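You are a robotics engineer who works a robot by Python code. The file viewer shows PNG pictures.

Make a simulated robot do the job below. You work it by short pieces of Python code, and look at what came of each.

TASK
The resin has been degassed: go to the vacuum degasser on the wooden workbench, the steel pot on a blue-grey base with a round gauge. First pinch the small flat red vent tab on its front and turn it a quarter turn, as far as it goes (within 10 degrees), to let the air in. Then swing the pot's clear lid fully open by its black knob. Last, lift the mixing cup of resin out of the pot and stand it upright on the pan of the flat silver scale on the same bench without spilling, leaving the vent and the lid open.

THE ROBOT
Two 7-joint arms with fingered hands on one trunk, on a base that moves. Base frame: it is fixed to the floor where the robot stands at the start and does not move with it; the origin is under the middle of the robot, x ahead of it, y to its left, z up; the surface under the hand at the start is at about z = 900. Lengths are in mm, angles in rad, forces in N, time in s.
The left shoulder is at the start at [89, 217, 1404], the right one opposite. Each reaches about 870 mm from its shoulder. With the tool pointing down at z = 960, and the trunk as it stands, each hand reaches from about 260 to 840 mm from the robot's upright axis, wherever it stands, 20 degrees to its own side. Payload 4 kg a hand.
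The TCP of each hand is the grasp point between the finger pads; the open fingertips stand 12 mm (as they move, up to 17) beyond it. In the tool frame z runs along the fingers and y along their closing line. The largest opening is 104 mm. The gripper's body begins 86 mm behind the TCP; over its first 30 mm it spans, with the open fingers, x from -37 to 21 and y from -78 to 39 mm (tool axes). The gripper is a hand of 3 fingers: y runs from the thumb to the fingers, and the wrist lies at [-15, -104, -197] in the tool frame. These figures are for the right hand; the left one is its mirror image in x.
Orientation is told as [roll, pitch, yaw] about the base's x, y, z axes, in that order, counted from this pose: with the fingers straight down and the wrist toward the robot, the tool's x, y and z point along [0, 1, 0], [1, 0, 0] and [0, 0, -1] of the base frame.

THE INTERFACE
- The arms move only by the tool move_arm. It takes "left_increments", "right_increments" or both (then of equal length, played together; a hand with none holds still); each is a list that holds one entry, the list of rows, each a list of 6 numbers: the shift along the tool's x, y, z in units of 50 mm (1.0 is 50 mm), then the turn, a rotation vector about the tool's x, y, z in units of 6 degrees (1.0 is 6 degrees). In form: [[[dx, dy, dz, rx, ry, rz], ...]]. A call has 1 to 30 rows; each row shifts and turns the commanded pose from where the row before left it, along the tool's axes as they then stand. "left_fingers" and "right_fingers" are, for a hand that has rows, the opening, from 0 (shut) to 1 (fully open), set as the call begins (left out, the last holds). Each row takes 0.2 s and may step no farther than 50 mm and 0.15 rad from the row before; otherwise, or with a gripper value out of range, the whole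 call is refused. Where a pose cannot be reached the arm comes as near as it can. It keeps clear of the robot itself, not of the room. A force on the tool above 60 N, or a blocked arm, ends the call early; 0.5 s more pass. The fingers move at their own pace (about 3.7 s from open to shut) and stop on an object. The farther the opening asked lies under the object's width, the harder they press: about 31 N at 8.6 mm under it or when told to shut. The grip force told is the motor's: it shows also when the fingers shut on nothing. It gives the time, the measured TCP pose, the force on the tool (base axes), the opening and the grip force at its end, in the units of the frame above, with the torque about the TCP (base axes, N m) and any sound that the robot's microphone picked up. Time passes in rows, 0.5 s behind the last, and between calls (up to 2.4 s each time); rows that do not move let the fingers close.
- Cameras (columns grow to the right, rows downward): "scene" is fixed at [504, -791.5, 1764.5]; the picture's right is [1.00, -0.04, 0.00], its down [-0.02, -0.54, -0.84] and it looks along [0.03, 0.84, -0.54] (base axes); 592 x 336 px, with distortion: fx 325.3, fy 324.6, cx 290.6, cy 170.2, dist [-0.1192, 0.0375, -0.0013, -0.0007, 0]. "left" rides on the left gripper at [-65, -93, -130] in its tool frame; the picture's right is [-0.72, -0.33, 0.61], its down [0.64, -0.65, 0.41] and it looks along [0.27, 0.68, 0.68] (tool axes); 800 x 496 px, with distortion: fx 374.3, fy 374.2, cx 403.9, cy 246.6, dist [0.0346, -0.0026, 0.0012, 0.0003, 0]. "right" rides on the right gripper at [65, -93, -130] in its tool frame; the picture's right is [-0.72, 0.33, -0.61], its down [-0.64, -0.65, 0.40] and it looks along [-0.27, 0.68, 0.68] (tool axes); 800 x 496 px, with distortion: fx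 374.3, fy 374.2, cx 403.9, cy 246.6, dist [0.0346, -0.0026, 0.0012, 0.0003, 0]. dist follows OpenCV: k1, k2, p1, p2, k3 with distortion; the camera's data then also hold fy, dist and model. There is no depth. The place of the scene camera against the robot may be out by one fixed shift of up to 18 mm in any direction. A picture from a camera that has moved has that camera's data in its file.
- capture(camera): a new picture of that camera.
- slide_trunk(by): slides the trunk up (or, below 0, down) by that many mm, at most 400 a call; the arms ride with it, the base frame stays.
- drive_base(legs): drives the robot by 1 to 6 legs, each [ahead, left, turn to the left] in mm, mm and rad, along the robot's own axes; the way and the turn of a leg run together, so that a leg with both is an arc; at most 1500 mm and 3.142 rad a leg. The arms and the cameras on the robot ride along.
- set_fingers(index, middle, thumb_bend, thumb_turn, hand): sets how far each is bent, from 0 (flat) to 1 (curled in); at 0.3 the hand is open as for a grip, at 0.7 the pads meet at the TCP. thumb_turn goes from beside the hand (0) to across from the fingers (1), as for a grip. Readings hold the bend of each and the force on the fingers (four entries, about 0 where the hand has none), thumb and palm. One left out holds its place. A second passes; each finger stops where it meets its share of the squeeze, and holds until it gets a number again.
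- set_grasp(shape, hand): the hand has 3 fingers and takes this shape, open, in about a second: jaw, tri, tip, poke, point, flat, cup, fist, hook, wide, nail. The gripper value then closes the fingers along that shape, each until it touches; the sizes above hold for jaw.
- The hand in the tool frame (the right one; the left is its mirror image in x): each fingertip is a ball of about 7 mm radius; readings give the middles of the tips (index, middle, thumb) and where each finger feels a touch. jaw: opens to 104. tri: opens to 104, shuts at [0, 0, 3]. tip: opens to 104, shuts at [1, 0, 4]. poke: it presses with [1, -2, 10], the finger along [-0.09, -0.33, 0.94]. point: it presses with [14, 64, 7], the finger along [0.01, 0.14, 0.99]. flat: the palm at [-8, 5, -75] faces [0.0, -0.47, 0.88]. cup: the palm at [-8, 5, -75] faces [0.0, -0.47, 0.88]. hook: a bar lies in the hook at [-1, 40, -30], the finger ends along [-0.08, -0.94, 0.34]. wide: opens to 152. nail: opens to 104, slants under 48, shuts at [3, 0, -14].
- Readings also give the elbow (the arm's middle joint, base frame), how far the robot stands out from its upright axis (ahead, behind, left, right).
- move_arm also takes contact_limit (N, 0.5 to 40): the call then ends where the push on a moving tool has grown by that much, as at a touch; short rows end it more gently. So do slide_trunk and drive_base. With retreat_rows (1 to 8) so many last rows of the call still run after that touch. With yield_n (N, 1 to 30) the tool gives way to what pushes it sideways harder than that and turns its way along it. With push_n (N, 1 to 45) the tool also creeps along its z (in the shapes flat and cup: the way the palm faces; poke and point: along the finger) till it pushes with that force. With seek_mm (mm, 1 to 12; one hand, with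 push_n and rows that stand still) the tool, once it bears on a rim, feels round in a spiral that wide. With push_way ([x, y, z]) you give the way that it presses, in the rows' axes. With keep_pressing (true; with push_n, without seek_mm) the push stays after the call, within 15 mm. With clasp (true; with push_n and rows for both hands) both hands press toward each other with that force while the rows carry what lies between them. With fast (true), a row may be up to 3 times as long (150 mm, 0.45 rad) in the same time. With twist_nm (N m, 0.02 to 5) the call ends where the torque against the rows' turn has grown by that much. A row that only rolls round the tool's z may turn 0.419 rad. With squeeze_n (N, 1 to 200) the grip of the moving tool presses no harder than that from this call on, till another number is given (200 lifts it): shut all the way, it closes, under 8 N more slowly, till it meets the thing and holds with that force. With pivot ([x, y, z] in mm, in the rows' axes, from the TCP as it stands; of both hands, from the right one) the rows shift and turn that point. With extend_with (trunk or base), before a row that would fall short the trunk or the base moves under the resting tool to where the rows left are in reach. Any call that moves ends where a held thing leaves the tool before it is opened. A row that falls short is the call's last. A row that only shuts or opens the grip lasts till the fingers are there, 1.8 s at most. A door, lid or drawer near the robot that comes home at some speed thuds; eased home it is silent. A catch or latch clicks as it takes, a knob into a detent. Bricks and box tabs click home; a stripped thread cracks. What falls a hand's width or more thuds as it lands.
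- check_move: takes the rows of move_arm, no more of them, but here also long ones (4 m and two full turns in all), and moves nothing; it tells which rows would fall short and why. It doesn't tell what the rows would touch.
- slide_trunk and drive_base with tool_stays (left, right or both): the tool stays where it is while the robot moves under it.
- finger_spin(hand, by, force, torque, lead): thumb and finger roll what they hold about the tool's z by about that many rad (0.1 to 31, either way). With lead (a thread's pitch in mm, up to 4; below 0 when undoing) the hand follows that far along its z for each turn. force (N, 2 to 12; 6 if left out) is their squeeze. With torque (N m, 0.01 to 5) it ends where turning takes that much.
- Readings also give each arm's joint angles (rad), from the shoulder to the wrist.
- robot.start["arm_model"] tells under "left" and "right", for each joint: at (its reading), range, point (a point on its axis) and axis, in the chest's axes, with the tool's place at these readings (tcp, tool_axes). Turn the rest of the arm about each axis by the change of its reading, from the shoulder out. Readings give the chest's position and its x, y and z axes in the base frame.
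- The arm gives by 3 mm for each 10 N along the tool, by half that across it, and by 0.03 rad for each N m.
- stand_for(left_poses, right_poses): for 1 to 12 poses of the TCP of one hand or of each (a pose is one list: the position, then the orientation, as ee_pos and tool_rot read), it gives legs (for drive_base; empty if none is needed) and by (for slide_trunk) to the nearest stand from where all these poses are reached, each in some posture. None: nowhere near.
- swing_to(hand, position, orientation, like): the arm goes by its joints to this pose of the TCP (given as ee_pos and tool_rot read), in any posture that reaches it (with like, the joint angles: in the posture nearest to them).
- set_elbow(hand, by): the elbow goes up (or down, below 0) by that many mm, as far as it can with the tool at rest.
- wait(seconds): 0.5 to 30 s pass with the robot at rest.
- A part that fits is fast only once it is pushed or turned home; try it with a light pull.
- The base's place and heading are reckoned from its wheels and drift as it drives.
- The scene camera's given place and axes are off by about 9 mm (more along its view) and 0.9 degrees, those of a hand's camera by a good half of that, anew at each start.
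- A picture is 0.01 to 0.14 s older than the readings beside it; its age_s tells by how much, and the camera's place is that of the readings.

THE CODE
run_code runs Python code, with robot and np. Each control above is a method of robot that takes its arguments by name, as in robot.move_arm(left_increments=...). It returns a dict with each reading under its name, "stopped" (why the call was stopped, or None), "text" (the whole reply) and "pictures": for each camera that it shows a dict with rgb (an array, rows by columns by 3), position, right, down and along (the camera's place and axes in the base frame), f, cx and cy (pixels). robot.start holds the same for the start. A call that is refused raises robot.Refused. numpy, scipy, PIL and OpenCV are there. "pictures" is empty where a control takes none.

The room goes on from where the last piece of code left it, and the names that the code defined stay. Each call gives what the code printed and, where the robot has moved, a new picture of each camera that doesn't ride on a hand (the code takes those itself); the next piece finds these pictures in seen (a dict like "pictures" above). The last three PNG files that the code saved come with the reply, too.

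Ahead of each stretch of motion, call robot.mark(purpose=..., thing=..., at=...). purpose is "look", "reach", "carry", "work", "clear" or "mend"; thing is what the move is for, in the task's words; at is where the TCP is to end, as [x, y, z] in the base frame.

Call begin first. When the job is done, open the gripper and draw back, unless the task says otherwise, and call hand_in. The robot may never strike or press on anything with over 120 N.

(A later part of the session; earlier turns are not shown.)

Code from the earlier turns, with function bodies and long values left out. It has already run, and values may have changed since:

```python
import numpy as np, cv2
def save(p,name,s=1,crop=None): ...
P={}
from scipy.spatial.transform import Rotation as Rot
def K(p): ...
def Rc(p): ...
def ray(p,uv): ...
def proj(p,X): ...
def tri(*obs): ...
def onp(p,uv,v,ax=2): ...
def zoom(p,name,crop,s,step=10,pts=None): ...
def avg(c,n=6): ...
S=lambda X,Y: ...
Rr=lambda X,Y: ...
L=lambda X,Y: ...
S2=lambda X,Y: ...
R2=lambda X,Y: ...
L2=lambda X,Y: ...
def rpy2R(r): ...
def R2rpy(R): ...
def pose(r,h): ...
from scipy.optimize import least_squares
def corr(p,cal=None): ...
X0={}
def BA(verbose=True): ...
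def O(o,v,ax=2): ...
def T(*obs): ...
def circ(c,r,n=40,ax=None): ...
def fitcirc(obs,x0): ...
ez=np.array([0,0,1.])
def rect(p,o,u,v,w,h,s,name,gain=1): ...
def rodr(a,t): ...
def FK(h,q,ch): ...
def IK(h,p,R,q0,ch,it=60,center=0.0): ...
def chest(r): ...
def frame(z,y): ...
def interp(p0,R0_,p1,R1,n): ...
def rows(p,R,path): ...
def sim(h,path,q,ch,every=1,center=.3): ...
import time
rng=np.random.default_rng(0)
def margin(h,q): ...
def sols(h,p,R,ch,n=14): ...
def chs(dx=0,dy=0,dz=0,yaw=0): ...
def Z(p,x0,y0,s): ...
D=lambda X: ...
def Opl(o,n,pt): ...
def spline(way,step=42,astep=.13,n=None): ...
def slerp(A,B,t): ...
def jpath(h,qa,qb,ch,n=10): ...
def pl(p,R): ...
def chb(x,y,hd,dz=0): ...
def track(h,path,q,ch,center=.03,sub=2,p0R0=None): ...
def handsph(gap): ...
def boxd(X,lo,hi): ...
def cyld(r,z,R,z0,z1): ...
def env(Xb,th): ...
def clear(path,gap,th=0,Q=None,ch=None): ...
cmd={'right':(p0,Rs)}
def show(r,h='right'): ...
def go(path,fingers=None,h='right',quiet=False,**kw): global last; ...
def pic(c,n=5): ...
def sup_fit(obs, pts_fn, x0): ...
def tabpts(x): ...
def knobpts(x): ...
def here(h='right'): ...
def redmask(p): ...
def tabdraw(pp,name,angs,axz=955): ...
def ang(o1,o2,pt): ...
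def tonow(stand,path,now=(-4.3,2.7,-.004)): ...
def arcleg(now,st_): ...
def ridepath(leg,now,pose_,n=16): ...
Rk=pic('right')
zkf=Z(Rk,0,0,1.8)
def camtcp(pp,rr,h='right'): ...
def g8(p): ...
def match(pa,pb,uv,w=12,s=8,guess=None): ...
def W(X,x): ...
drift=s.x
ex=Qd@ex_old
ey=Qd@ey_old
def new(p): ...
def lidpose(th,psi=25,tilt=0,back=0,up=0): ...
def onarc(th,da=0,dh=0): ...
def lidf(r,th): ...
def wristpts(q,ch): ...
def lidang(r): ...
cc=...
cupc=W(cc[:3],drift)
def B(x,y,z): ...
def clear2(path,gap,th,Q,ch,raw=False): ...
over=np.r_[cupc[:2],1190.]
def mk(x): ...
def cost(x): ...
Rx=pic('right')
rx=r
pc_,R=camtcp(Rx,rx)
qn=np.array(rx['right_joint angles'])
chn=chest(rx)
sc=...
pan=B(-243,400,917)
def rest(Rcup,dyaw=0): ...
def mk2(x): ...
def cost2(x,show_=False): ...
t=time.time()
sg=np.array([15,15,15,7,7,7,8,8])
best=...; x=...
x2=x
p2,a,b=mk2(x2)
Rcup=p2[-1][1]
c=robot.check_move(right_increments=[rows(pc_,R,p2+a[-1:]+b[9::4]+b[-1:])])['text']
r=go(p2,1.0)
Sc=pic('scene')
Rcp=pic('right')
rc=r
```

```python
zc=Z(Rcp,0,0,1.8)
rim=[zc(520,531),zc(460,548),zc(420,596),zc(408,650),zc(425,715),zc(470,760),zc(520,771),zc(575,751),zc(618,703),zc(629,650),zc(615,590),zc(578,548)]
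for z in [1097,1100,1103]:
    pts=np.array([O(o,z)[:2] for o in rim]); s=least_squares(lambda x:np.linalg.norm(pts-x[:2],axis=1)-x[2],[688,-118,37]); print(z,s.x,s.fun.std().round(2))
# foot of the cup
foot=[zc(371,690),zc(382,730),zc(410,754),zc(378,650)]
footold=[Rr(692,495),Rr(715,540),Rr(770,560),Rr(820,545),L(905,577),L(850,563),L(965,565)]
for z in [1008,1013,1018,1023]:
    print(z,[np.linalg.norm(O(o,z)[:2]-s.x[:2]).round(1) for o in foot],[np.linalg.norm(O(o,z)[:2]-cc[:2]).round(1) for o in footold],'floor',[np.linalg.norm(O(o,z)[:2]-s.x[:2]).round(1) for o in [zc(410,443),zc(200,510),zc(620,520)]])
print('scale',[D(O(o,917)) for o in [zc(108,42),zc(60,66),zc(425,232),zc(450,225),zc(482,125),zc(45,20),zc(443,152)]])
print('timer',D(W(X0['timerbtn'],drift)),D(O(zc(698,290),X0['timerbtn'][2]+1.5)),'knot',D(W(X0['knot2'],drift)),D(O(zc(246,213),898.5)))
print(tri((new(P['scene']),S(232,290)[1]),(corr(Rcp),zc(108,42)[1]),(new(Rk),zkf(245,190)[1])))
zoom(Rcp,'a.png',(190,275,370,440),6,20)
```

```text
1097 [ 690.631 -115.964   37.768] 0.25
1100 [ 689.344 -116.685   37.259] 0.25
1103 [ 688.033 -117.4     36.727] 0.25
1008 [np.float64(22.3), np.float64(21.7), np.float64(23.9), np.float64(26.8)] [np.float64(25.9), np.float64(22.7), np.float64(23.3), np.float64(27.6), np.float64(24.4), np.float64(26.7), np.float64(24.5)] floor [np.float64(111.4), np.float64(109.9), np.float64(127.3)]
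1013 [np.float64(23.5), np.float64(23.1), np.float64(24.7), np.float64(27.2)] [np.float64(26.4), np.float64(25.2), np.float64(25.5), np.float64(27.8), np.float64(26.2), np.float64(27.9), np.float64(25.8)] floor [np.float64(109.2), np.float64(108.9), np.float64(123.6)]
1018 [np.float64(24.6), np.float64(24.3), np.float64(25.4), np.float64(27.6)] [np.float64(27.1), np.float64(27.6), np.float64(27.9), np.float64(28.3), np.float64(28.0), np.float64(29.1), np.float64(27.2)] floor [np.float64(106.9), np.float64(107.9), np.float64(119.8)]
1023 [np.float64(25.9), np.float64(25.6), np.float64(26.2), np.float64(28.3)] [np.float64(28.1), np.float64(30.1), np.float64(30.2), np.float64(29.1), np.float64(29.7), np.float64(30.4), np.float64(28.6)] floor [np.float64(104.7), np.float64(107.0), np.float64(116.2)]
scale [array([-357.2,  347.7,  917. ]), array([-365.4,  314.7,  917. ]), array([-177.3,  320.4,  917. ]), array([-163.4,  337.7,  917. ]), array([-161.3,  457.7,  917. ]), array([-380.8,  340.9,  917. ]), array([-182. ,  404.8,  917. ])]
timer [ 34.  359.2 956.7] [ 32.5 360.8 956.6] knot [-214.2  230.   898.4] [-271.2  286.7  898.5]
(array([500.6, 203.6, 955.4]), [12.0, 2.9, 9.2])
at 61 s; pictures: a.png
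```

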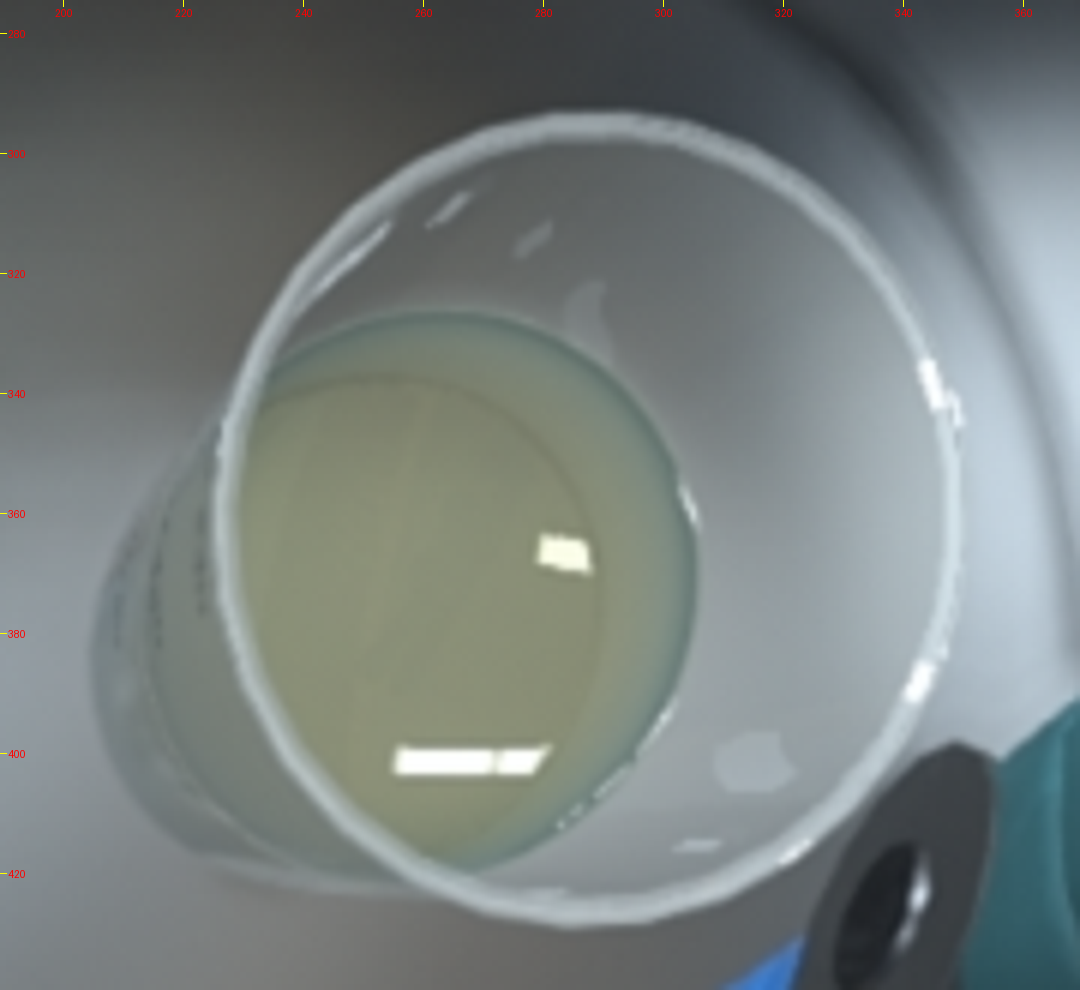

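```python
cupc=np.array([689.6,-116.6,1099.3])
pc_,R=camtcp(Rcp,rc); cmd['right']=(pc_,R)
gp=np.r_[cupc[:2],1086.]+1.2*Rcup[:,0]+.5*Rcup[:,1]
path=[(np.r_[gp[:2],z],Rcup) for z in [1178,1160,1142,1125,1111,1100,1091,1086]]
r=go(path); print(D(np.array(r['right_elbow'])))
Rc2=pic('right'); rc2=r; pc_,R=camtcp(Rc2,r); print('cup in tool',R.T@(cupc-pc_))
zoom(Rc2,'a.png',(200,170,560,496),3,20,proj(corr(Rc2),circ(cupc,37.4)))
```

```text
stopped None t 64.6
  ee_pos [687.2, -116.2, 1087.3]
  tool_rot [-0.003, 0.0, 1.063]
  contact_force [1.0, 0.2, -0.5]
  torque [0.0, 0.01, 0.02]
  finger_gap 96.4
  gripper_force 0.1
  finger forces [0.1, 0.0, 0.0, 0.0, 0.0, 0.0]
  fingertips [[5.9, 59.3, 1.8], [-10.5, 59.4, 3.9], [-0.2, -58.9, 1.4]]
  joint angles [-0.365, 0.703, 0.62, 2.164, 0.974, -1.408, -0.086]
  elbow [463.0, -444.5, 1151.2]
  right joints allow a turn about the tool's z of [1.222, -3.316]
  base [82.4, -214.0, 1.071] chest [85.1, -214.1, 1375.8] out [680.0, 338.0, 424.0, 543.0]
  err [-1.6 -0.6  1.3] [-0.1 -0.2 -0. ]
[-331.3 -343.5 1151.2]
cup in tool [ -2.549   0.514 -14.197]
at 65 s; pictures: scene, a.png
```

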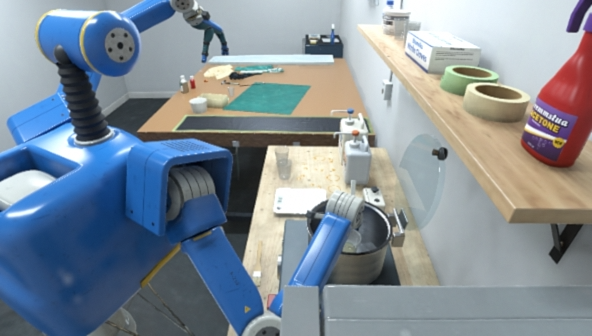

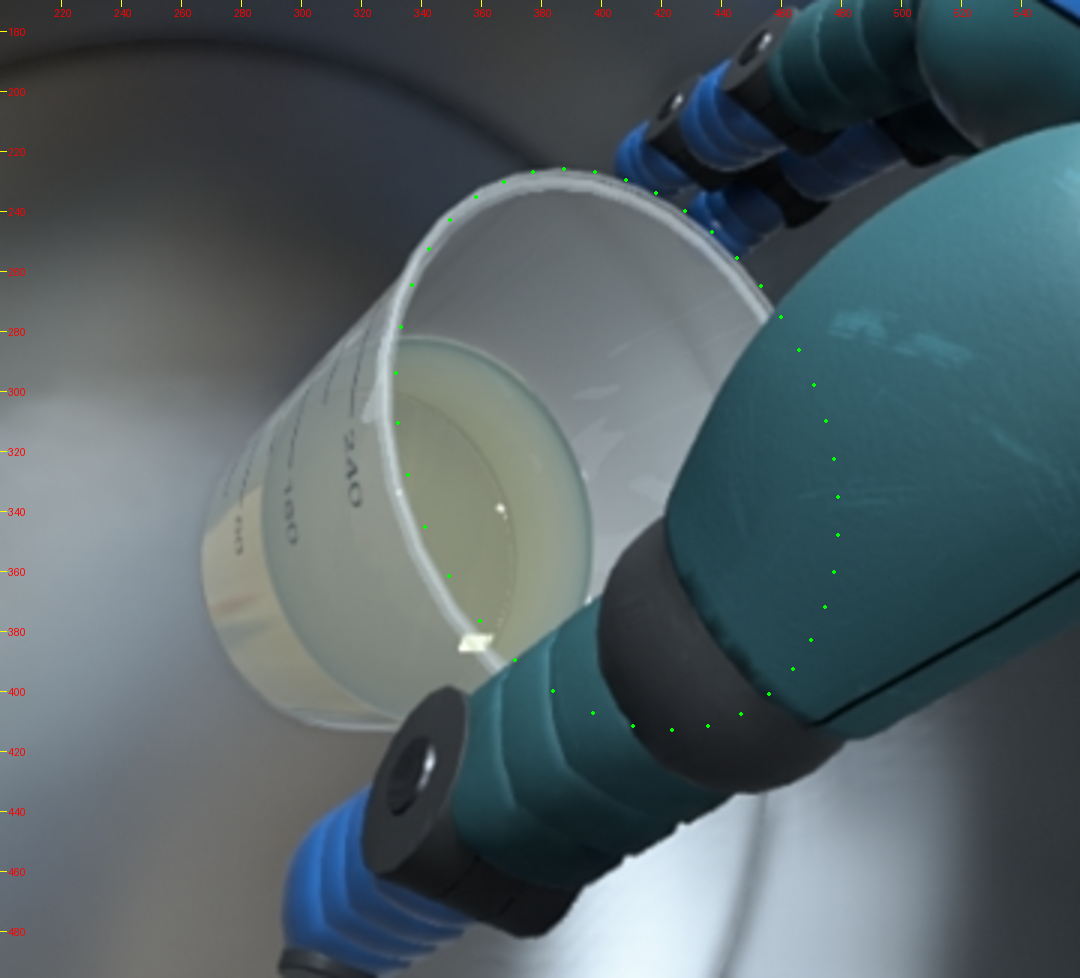

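```python
cmd['right']=(pc_,R)
r=go([(pc_,R)]*7,0.0,squeeze_n=9)
Rc3=pic('right'); rc3=r
zoom(Rc3,'a.png',(200,170,560,496),3,20,proj(corr(Rc3),circ(cupc,37.4)))
```

```text
stopped None t 70.7
  ee_pos [687.5, -116.4, 1087.5]
  tool_rot [-0.003, 0.0, 1.063]
  contact_force [0.6, 0.6, -0.3]
  torque [0.01, 0.02, -0.02]
  finger_gap 61.9
  gripper_force 8.7
  finger forces [5.4, 2.6, 0.0, 0.0, 7.6, 0.0]
  fingertips [[5.6, 36.4, 4.5], [-10.4, 38.1, 3.2], [0.1, -41.3, 2.9]]
  joint angles [-0.365, 0.703, 0.621, 2.164, 0.976, -1.408, -0.087]
  elbow [463.0, -444.5, 1151.2]
  left_mean force [-0.06, 0.07, 0.07]
  right_mean force [-0.1, 0.16, 0.12]
  right_touch [[5.3, 31.7, 3.2], [-9.4, 32.5, 2.7], [-1.7, -35.8, 0.5]]
  right joints allow a turn about the tool's z of [1.222, -3.316]
  base [82.4, -214.0, 1.071] chest [85.4, -214.5, 1375.5] out [680.0, 338.0, 425.0, 543.0]
  err [ 0.3 -0.6  2.4] [0. 0. 0.]
at 71 s; pictures: scene, a.png
```

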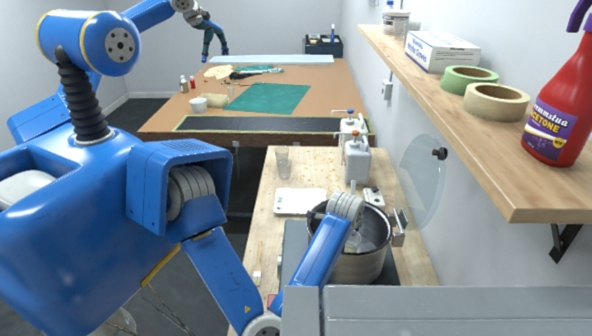

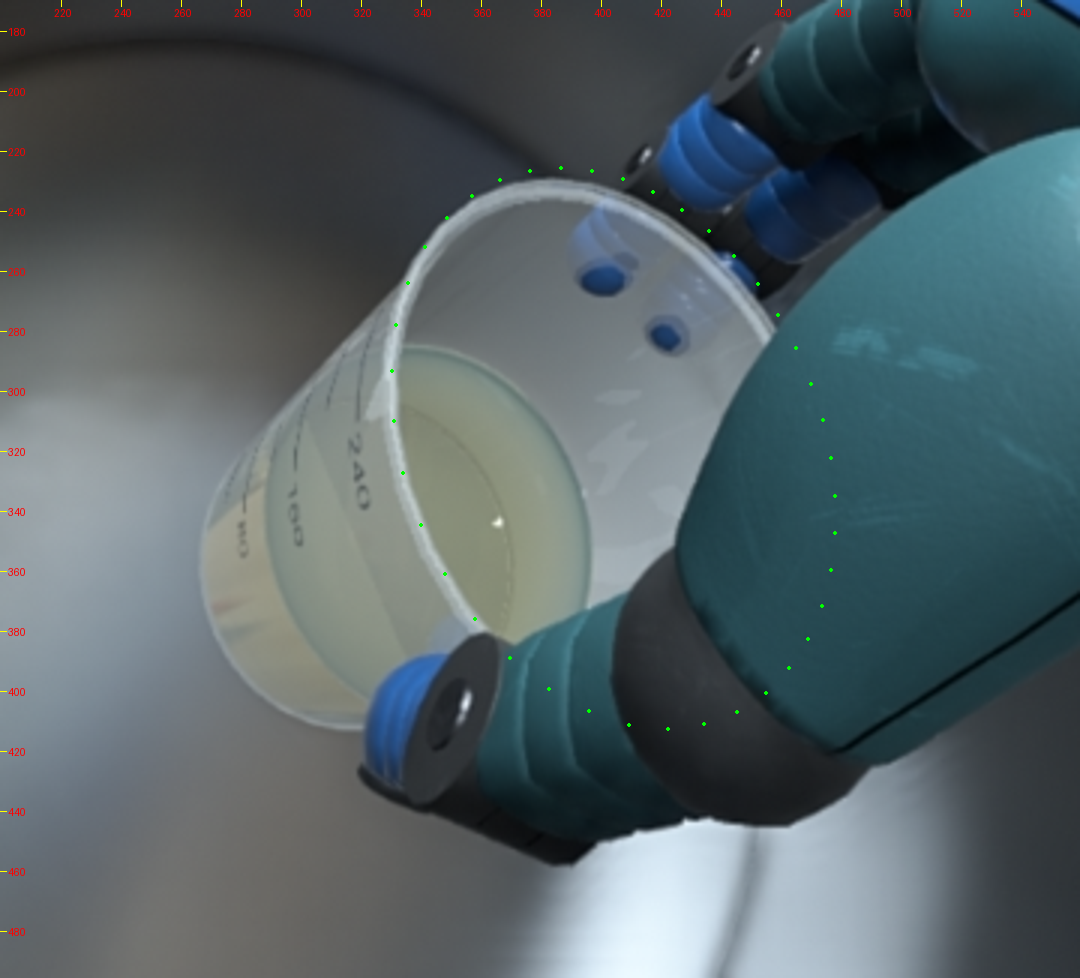

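```python
pan=B(-252,398,916)
robot.mark(purpose='carry',thing='mixing cup of resin',at=[float(v) for v in pan+[0,0,68]])
g0=cmd['right'][0].copy(); ss=lambda n:(1-np.cos(np.pi*np.arange(1,n+1)/n))/2
r=go([(g0+165*s*ez,R) for s in ss(13)]); print(D(np.array(r['right_elbow'])))
Rc4=pic('right'); rc4=r; pc_,R4=camtcp(Rc4,r)
zoom(Rc4,'a.png',(0,0,800,496),1.8,50,proj(corr(Rc4),np.vstack([circ(cupc+pc_-g0,37.4),circ(pan,28,16)])))
zoom(pic('scene'),'b.png',(250,80,500,300),4,10)
```

```text
stopped None t 73.6
  ee_pos [689.1, -116.3, 1251.6]
  tool_rot [-0.003, 0.002, 1.063]
  contact_force [0.8, 0.5, -1.0]
  torque [0.0, 0.0, -0.05]
  finger_gap 61.9
  gripper_force 9.0
  finger forces [5.3, 2.6, 0.0, 0.1, 7.7, 0.0]
  fingertips [[5.6, 36.4, 4.5], [-10.4, 38.1, 3.2], [0.1, -41.3, 2.9]]
  joint angles [-0.195, 1.016, 0.855, 2.183, 1.271, -1.726, 0.133]
  elbow [547.4, -423.2, 1226.2]
  right_touch [[4.2, 31.0, 3.1], [-10.5, 31.8, 2.9], [-1.2, -35.5, 1.2]]
  right joints allow a turn about the tool's z of [2.967, -2.269]
  base [82.4, -214.0, 1.071] chest [84.7, -215.0, 1375.0] out [680.0, 338.0, 424.0, 581.0]
  err [ 1.9 -0.5  1.5] [-0.1  0.1  0. ]
[-248.8 -315.5 1226.2]
at 74 s; pictures: scene, a.png, b.png
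```

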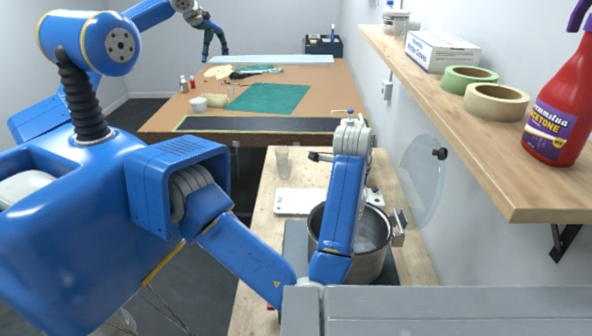

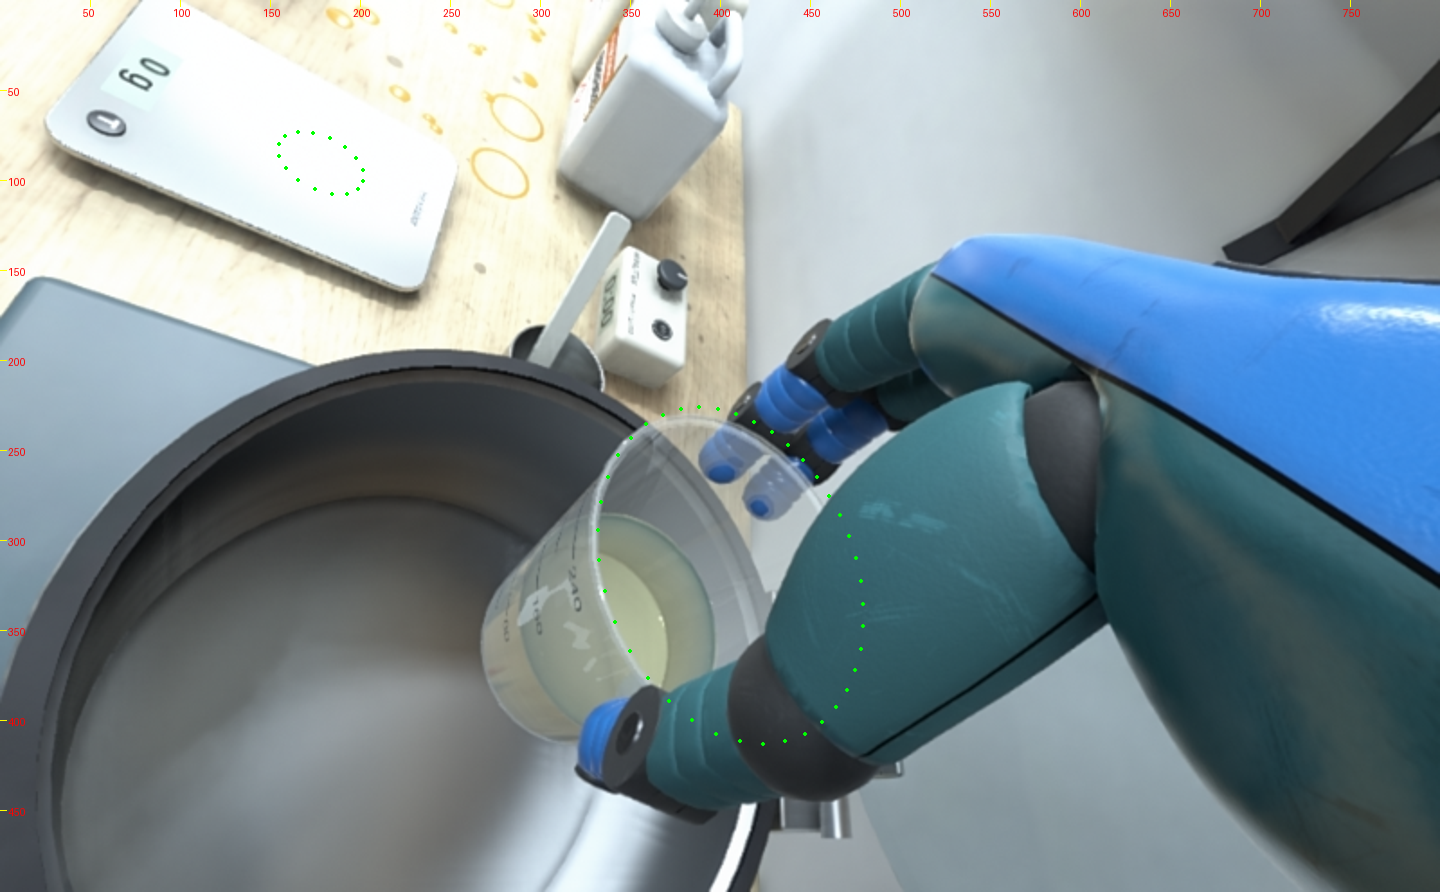

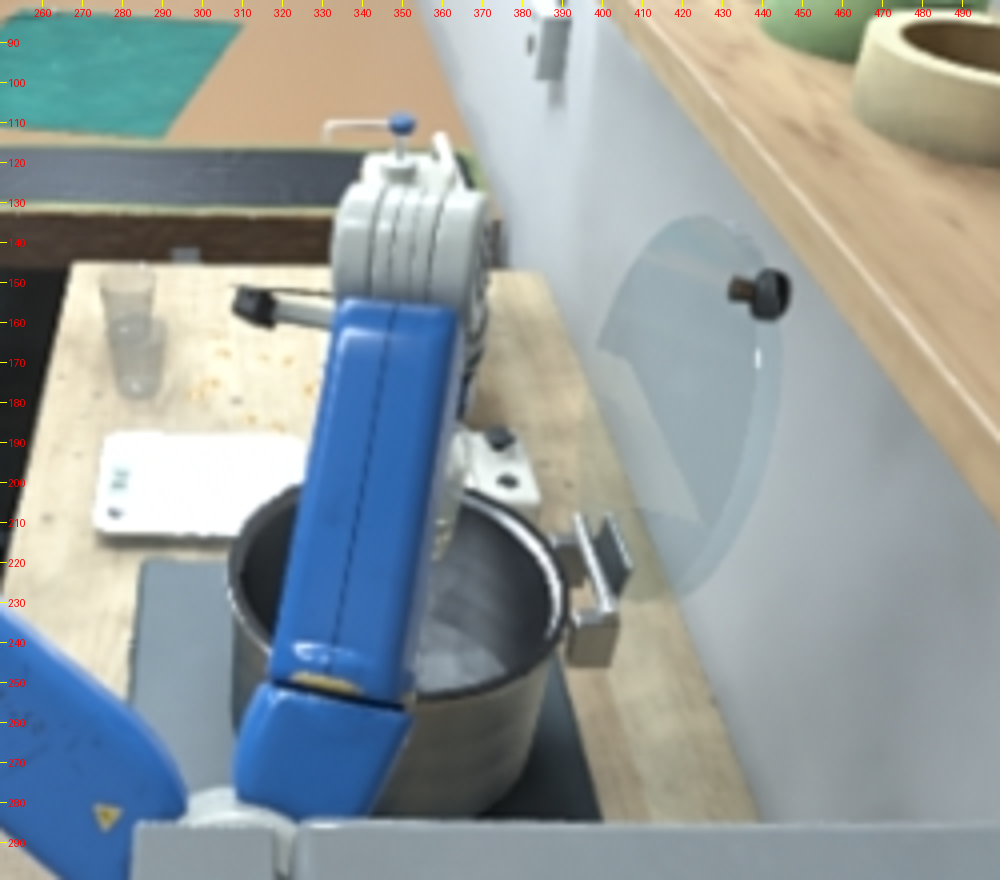

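```python
z44=Z(Rc4,0,0,1.8)
X,e=tri((new(P['scene']),S(232,290)[1]),(corr(Rcp),zc(108,42)[1]),(corr(Rc4),z44(106,122)[1])); print(D(X),e)
X,e=tri((new(P['left']),L(252,1022)[1]),(corr(Rcp),zc(443,154)[1]),(corr(Rc4),z44(419,209)[1])); print(D(X),e)
pan=B(-260,399,916); s0=pc_.copy(); cmd['right']=(s0,R4)
Rl_=rpy2R([0,0,1.063]); end=pan+[0,0,67+22]
dense=[(s0,R4)]+spline([(s0,R4),(B(-180,130,1250),Rl_),(B(-232,290,1190),Rl_),(B(-257,385,1075),Rl_),(end,Rl_)],n=600)
n=24; v=np.minimum(np.minimum(np.arange(1,n+1)/5,np.arange(n,0,-1)/6),1); idx=np.round(np.cumsum(v)/v.sum()*600).astype(int); path=[dense[i] for i in idx]
Q,E=track('right',path,rc4['right_joint angles'],chest(rc4),.04); print(E.max(),clear2(path,65,101,Q,chest(rc4)))
cupX=np.vstack([np.vstack([circ(p_-67*ez,30,12),circ(p_,40,12)]) for p_,_ in path]); print({k:round(v.min()) for k,v in env(cupX,101).items()})
c=robot.check_move(right_increments=[rows(s0,R4,path+[(pan+60*ez,Rl_)])])['text']; print(c); assert c.startswith('every')
r=go(path); print(D(np.array(r['right_elbow'])))
Rc5=pic('right'); rc5=r; pc_,R5=camtcp(Rc5,r); print(D(pc_))
zoom(Rc5,'a.png',(0,0,800,496),1.8,50,proj(corr(Rc5),np.vstack([circ(pan,28,16)])))
zoom(pic('scene'),'b.png',(220,110,400,260),6,10)
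```

```text
[-360.8  355.5  907. ] [0.9, 1.8, 1.1]
[-182.   398.8  918.8] [0.3, 1.2, 1.5]
3.832268254872607e-09 {'bench': (94, 23), 'base': (115, 23), 'pot': (-21, 23), 'wall': (266, 0), 'shelf': (70, 0), 'cab': (71, 0), 'brk': (189, 0), 'lid': (98, 0), 'knob': (154, 0)}
{'bench': 38, 'base': 144, 'pot': 32, 'wall': 277, 'shelf': 272, 'cab': 427, 'brk': 310, 'lid': 94, 'knob': 189}
every row is in reach
right fingertips at the last pose, as now bent (base frame): [[603.0, 325.0, 976.0], [619.0, 317.0, 976.0], [572.0, 254.0, 977.0]]
stopped stopped in row 20 (right hand): the arm was blocked (forearm on something outside); the commanded pose is now the measured one t 78.9
  ee_pos [601.6, 272.2, 1096.3]
  tool_rot [-0.01, -0.011, 1.067]
  contact_force [0.6, -0.2, -1.9]
  torque [-0.02, 0.01, -0.01]
  finger_gap 60.6
  gripper_force 8.9
  finger forces [5.9, 2.8, 0.0, 0.0, 8.4, 0.0]
  fingertips [[5.6, 36.4, 4.5], [-10.4, 38.1, 3.2], [-0.6, -41.2, 3.1]]
  joint angles [0.744, 0.752, -0.552, 1.592, 0.625, -1.307, 0.651]
  elbow [581.3, -142.5, 1228.7]
  right_touch [[5.1, 32.2, 2.9], [-10.0, 32.6, 2.5], [-2.0, -36.0, 2.3]]
  right joints allow a turn about the tool's z of [2.094, -1.745]
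  the right forearm leant on something, up to 66 N 
  hardest press of base, trunk or arm so far 62 N
  stops so far 1
  stopped in row 20 (right hand) the arm was blocked (forearm on something outside); the commanded pose is now the measured one
  base [82.2, -214.0, 1.071] chest [84.7, -213.0, 1374.9] out [746.0, 338.0, 426.0, 484.0]
  err [  8.2 -17.7  91.3] [ 0.3 -0.8  0.2]
[-237.5  -33.  1228.7]
[-251.3  381.7 1095.4]
at 79 s; hardest press of base, trunk or arm so far: 62 N; pictures: scene, a.png, b.png
```

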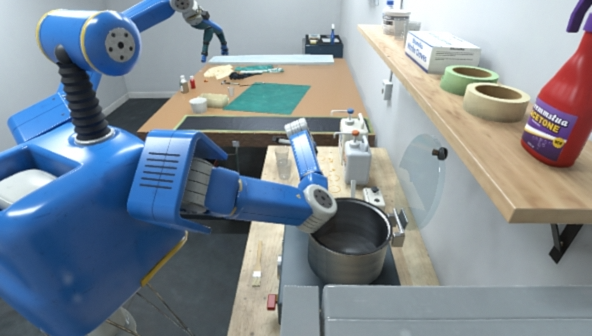

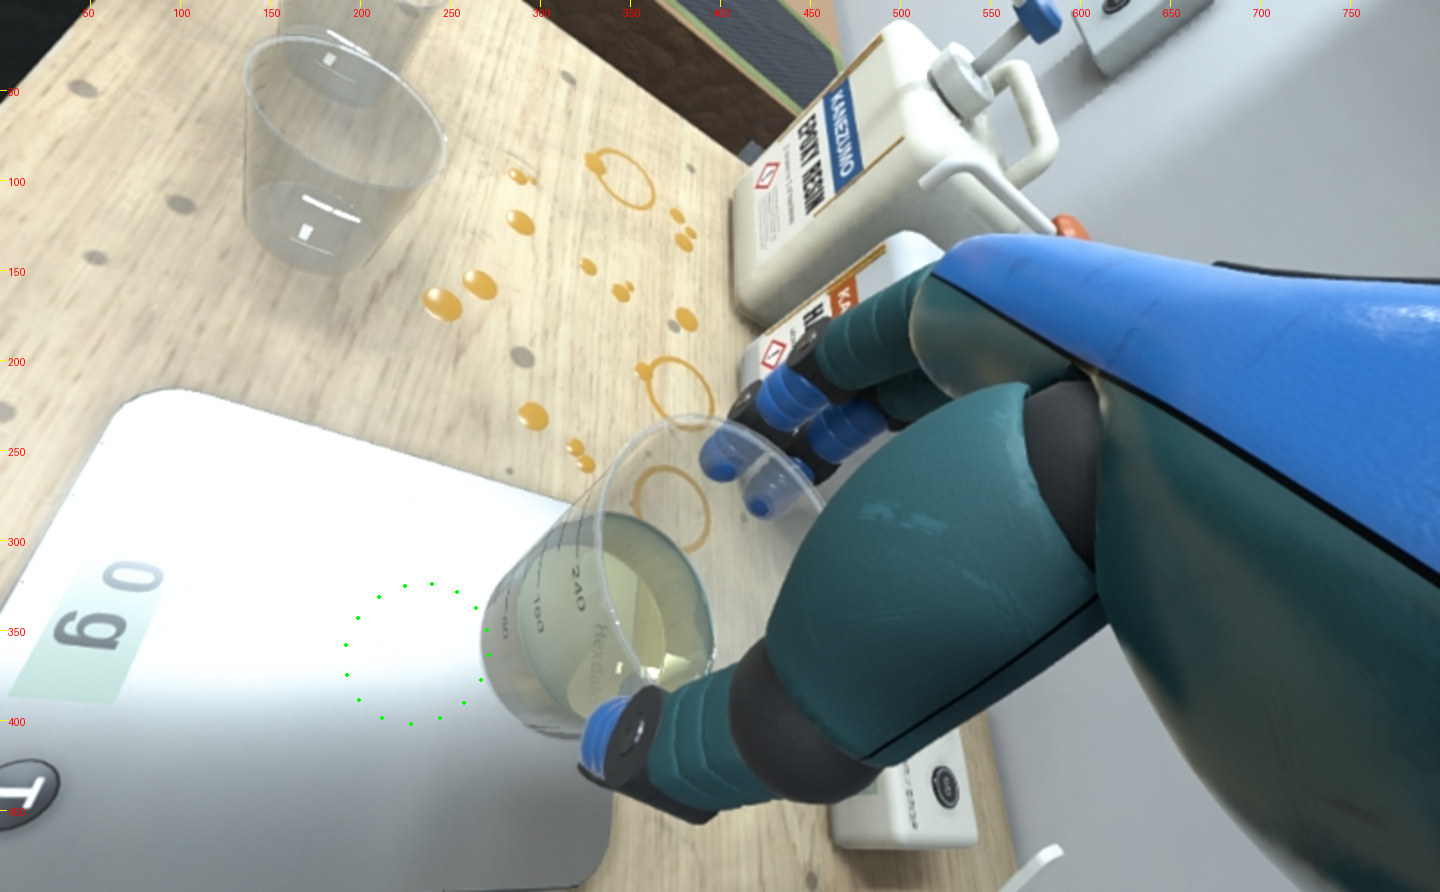

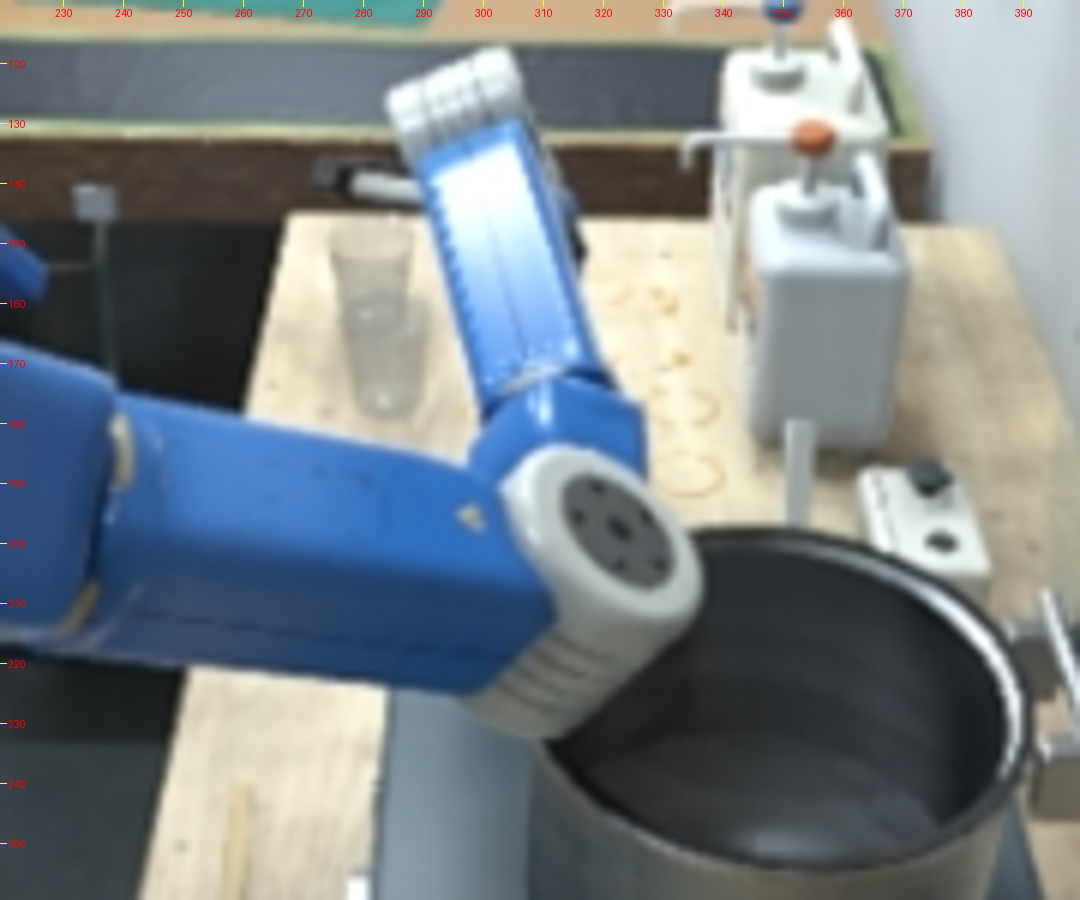

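```python
Sm=pic('scene')
print('shifts',[(match(Sc,Sm,uv,6,4)[0]-uv).round(1).tolist() for uv in [(440,152),(398,240),(272,302),(385,250),(279,318)]])
qn=np.array(rc5['right_joint angles']); chn=chest(rc5); off=FK('right',qn,chn)[0]-pc_
def swivel(q,by):
    q=q.copy(); p_,R_,pts,_=FK('right',q,chn); z0=pts[3][2]; out=[]
    for i in range(400):
        pp,RR,pts,axs=FK('right',q,chn)
        if pts[3][2]-z0>=by: break
        J=np.vstack([np.cross(axs,pp-pts).T/300,axs.T]); nv=np.linalg.svd(J)[2][-1]
        if FK('right',q+.01*nv,chn)[2][3][2]<pts[3][2]: nv=-nv
        q=IK('right',p_,R_,q+.02*nv,chn)[0]; out.append(q)
    return q,out
def elbowpts(q):
    _,_,pts,axs=FK('right',q,chn); a=axs[3]; u=np.cross(a,[0.3,.5,.8]);u/=np.linalg.norm(u);v=np.cross(a,u); t=np.linspace(0,6.28,24)
    return np.vstack([pts[3]+s*a+45*(np.outer(np.cos(t),u)+np.outer(np.sin(t),v)) for s in(-70,0,70)])
print('now',env(elbowpts(qn),101)['pot'].min())
down=interp(pc_,R5,pan+60*ez,Rl_,10)
for by in [80,100,120]:
    q,out=swivel(qn,by); Q,E=track('right',down,q,chn,.04)
    print(by,q.round(2),[round(env(elbowpts(o),101)['pot'].min()) for o in out[::6]],'| end',Q[-1].round(2),D(FK('right',Q[-1],chn)[2][3]),round(env(elbowpts(Q[-1]),101)['pot'].min()),clear2(down,65,101,Q,chn))
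```

```text
shifts [[0.0, 0.0], [0.0, 0.0], [-0.8, 4.0], [0.0, 0.2], [0.0, -0.8]]
now -6.60965601296607
80 [ 0.98  0.97 -0.98  1.6   0.83 -1.1   0.9 ] [-4, 10, 26, 42, 58, 75] | end [ 0.88  0.78 -1.06  1.33  0.68 -0.9   0.91] [-238.1   -9.9 1250.6] 17 {'bench': (64, 9), 'base': (140, 9), 'pot': (26, 9), 'wall': (316, 0), 'shelf': (202, 0), 'cab': (356, 0), 'brk': (307, 0), 'lid': (144, 0), 'knob': (200, 0)}
100 [ 1.05  1.01 -1.09  1.61  0.87 -1.05  0.95] [-4, 10, 26, 42, 58, 75, 90] | end [ 0.94  0.8  -1.16  1.33  0.72 -0.86  0.97] [-233.5   -4.9 1265.7] 33 {'bench': (64, 9), 'base': (139, 9), 'pot': (41, 9), 'wall': (312, 0), 'shelf': (185, 0), 'cab': (359, 0), 'brk': (308, 0), 'lid': (144, 0), 'knob': (192, 0)}
120 [ 1.12  1.04 -1.21  1.61  0.9  -1.    1.  ] [-4, 10, 26, 42, 58, 75, 90, 106, 120] | end [ 1.    0.82 -1.26  1.33  0.75 -0.82  1.02] [-230.4    0.6 1280.6] 48 {'bench': (64, 9), 'base': (137, 9), 'pot': (53, 9), 'wall': (310, 0), 'shelf': (170, 0), 'cab': (362, 0), 'brk': (302, 0), 'lid': (145, 0), 'knob': (188, 0)}
at 79 s; hardest press of base, trunk or arm so far: 62 N; pictures: none, as the robot has not moved
```

```python
robot.mark(purpose='mend',thing='mixing cup of resin',at=[float(v) for v in pc_])
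r=robot.set_elbow(hand='right',by=115); last=r; show(r); print(D(np.array(r['right_elbow'])))
Rc6=pic('right'); rc6=r; pc_,R6=camtcp(Rc6,r); qn=np.array(r['right_joint angles']); chn=chest(r)
z55=Z(Rc5,0,0,1.8)
X,e=tri((corr(Rc4),z44(156,68)[1]),(corr(Rc5),z55(133,577)[1])); print('pan',D(X),e)
down=interp(pc_,R6,pan+60*ez,Rl_,10); Q,E=track('right',down,qn,chn,.04); print(round(env(elbowpts(Q[-1]),101)['pot'].min()),clear2(down,65,101,Q,chn))
zoom(Rc6,'a.png',(0,0,800,496),1.5,50,proj(corr(Rc6),np.vstack([circ(pan,28,16)])))
```

```text
stopped None t 80.1
  ee_pos [602.1, 272.6, 1096.1]
  tool_rot [-0.009, -0.013, 1.064]
  contact_force [0.5, -0.4, -0.6]
  torque [0.02, -0.03, -0.01]
  finger_gap 60.6
  gripper_force 9.4
  finger forces [5.7, 2.8, 0.1, 0.0, 8.4, 0.0]
  fingertips [[5.6, 36.4, 4.5], [-10.4, 38.1, 3.2], [-0.6, -41.2, 3.1]]
  joint angles [1.084, 1.025, -1.148, 1.607, 0.883, -1.026, 0.976]
  elbow [619.9, -143.9, 1339.9]
  right_touch [[4.8, 32.0, 2.5], [-10.3, 32.0, 2.4], [-2.0, -36.6, 1.5]]
  hardest press of base, trunk or arm so far 62 N
  stops so far 1
  base [82.4, -214.0, 1.071] chest [85.0, -212.9, 1374.8] out [746.0, 338.0, 426.0, 506.0]
[-198.9  -31.3 1339.9]
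pan [-356.1  409.9  915. ] [1.1, 1.1]
40 {'bench': (64, 9), 'base': (138, 9), 'pot': (47, 9), 'wall': (311, 0), 'shelf': (177, 0), 'cab': (360, 0), 'brk': (306, 0), 'lid': (144, 0), 'knob': (190, 0)}
at 80 s; hardest press of base, trunk or arm so far: 62 N; pictures: scene, a.png
```

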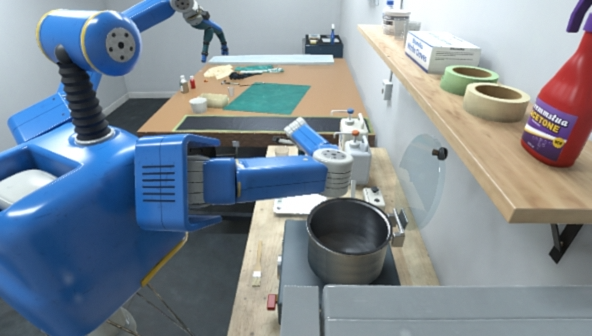

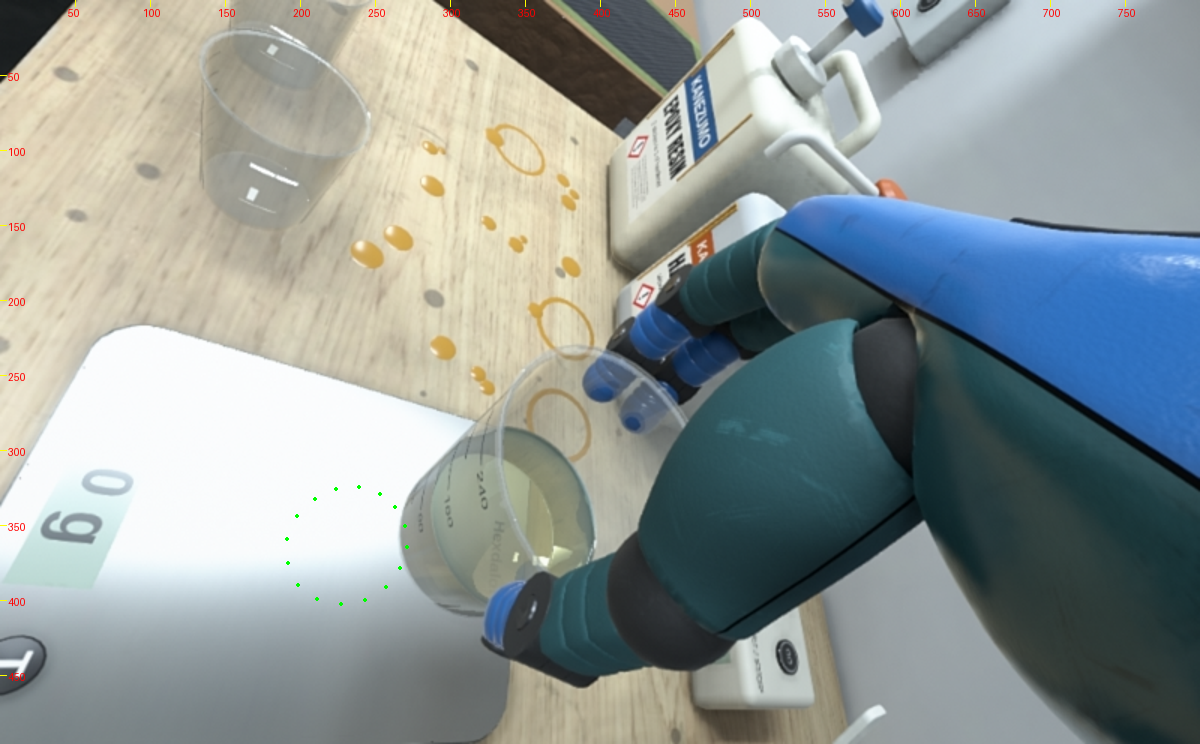

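```python
robot.mark(purpose='carry',thing='mixing cup of resin',at=[float(v) for v in pan+[0,0,67]])
cmd['right']=(pc_,R6); e0=np.r_[pan[:2],996.]
r=go([(pc_+(e0-pc_)*s,slerp(R6,Rl_,s)) for s in ss(8)])
ec=env(elbowpts(np.array(r['right_joint angles'])),101)['pot'].min(); print('elbow room',ec)
assert not r['stopped'] and ec>28
r=go([(e0-1.6*k*ez,Rl_) for k in range(1,15)],contact_limit=2.5)
Rc7=pic('right'); rc7=r; pc_,R7=camtcp(Rc7,r); print(D(pc_))
zoom(Rc7,'a.png',(0,0,800,496),1.8,50,proj(corr(Rc7),np.vstack([circ(pan,28,16)])))
zoom(pic('scene'),'b.png',(250,130,370,230),9,10)
```

```text
stopped None t 82.2
  ee_pos [592.9, 289.2, 995.9]
  tool_rot [0.001, 0.006, 1.065]
  contact_force [0.3, 0.3, -1.1]
  torque [0.02, 0.0, -0.01]
  finger_gap 60.5
  gripper_force 8.8
  finger forces [5.7, 2.8, 0.0, 0.0, 8.4, 0.0]
  fingertips [[5.6, 36.4, 4.5], [-10.4, 38.1, 3.2], [0.8, -41.3, 3.0]]
  joint angles [0.993, 0.855, -1.211, 1.4, 0.761, -0.881, 1.002]
  elbow [598.1, -119.3, 1286.1]
  right_touch [[5.4, 32.0, 3.0], [-10.1, 32.1, 3.1], [-2.3, -36.1, 2.1]]
  right joints allow a turn about the tool's z of [1.745, -1.396]
  hardest press of base, trunk or arm so far 62 N
  stops so far 1
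  base [82.4, -214.0, 1.071] chest [85.1, -213.0, 1374.7] out [758.0, 338.0, 426.0, 474.0]
  err [-0.5 -0.7 -0.1] [-0.3  0.2  0.1]
elbow room 53.712242602904325
stopped stopped in row 10 (right hand): the force on the tool changed by as much as was asked; the commanded pose now lies on the row's line, as far along as the tool got t 84.7
  ee_pos [593.4, 290.1, 985.9]
  tool_rot [0.003, 0.004, 1.065]
  contact_force [-0.5, -0.8, -0.5]
  torque [-0.02, -0.02, -0.03]
  finger_gap 62.1
  gripper_force 8.5
  finger forces [5.6, 2.9, 0.0, 0.0, 8.6, 0.1]
  fingertips [[5.6, 36.4, 4.5], [-10.4, 38.1, 3.2], [0.8, -41.3, 3.0]]
  joint angles [0.979, 0.84, -1.211, 1.377, 0.745, -0.866, 1.002]
  elbow [596.4, -115.5, 1280.9]
  right_touch [[4.8, 31.6, 2.6], [-10.4, 31.9, 2.9], [-1.1, -35.2, 1.1]]
  right joints allow a turn about the tool's z of [1.571, -0.524]
  hardest press of base, trunk or arm so far 62 N
  stops so far 1
  stopped in row 10 (right hand) the force on the tool changed by as much as was asked; the commanded pose now lies on the row's line, as far along as the tool got
  base [82.4, -214.1, 1.071] chest [84.8, -213.2, 1374.7] out [758.0, 338.0, 426.0, 471.0]
  err [ 0.   0.2 12.3] [-0.1  0.3  0.1]
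[-261.8  398.8  984.5]
at 85 s; hardest press of base, trunk or arm so far: 62 N; pictures: scene, a.png, b.png
```

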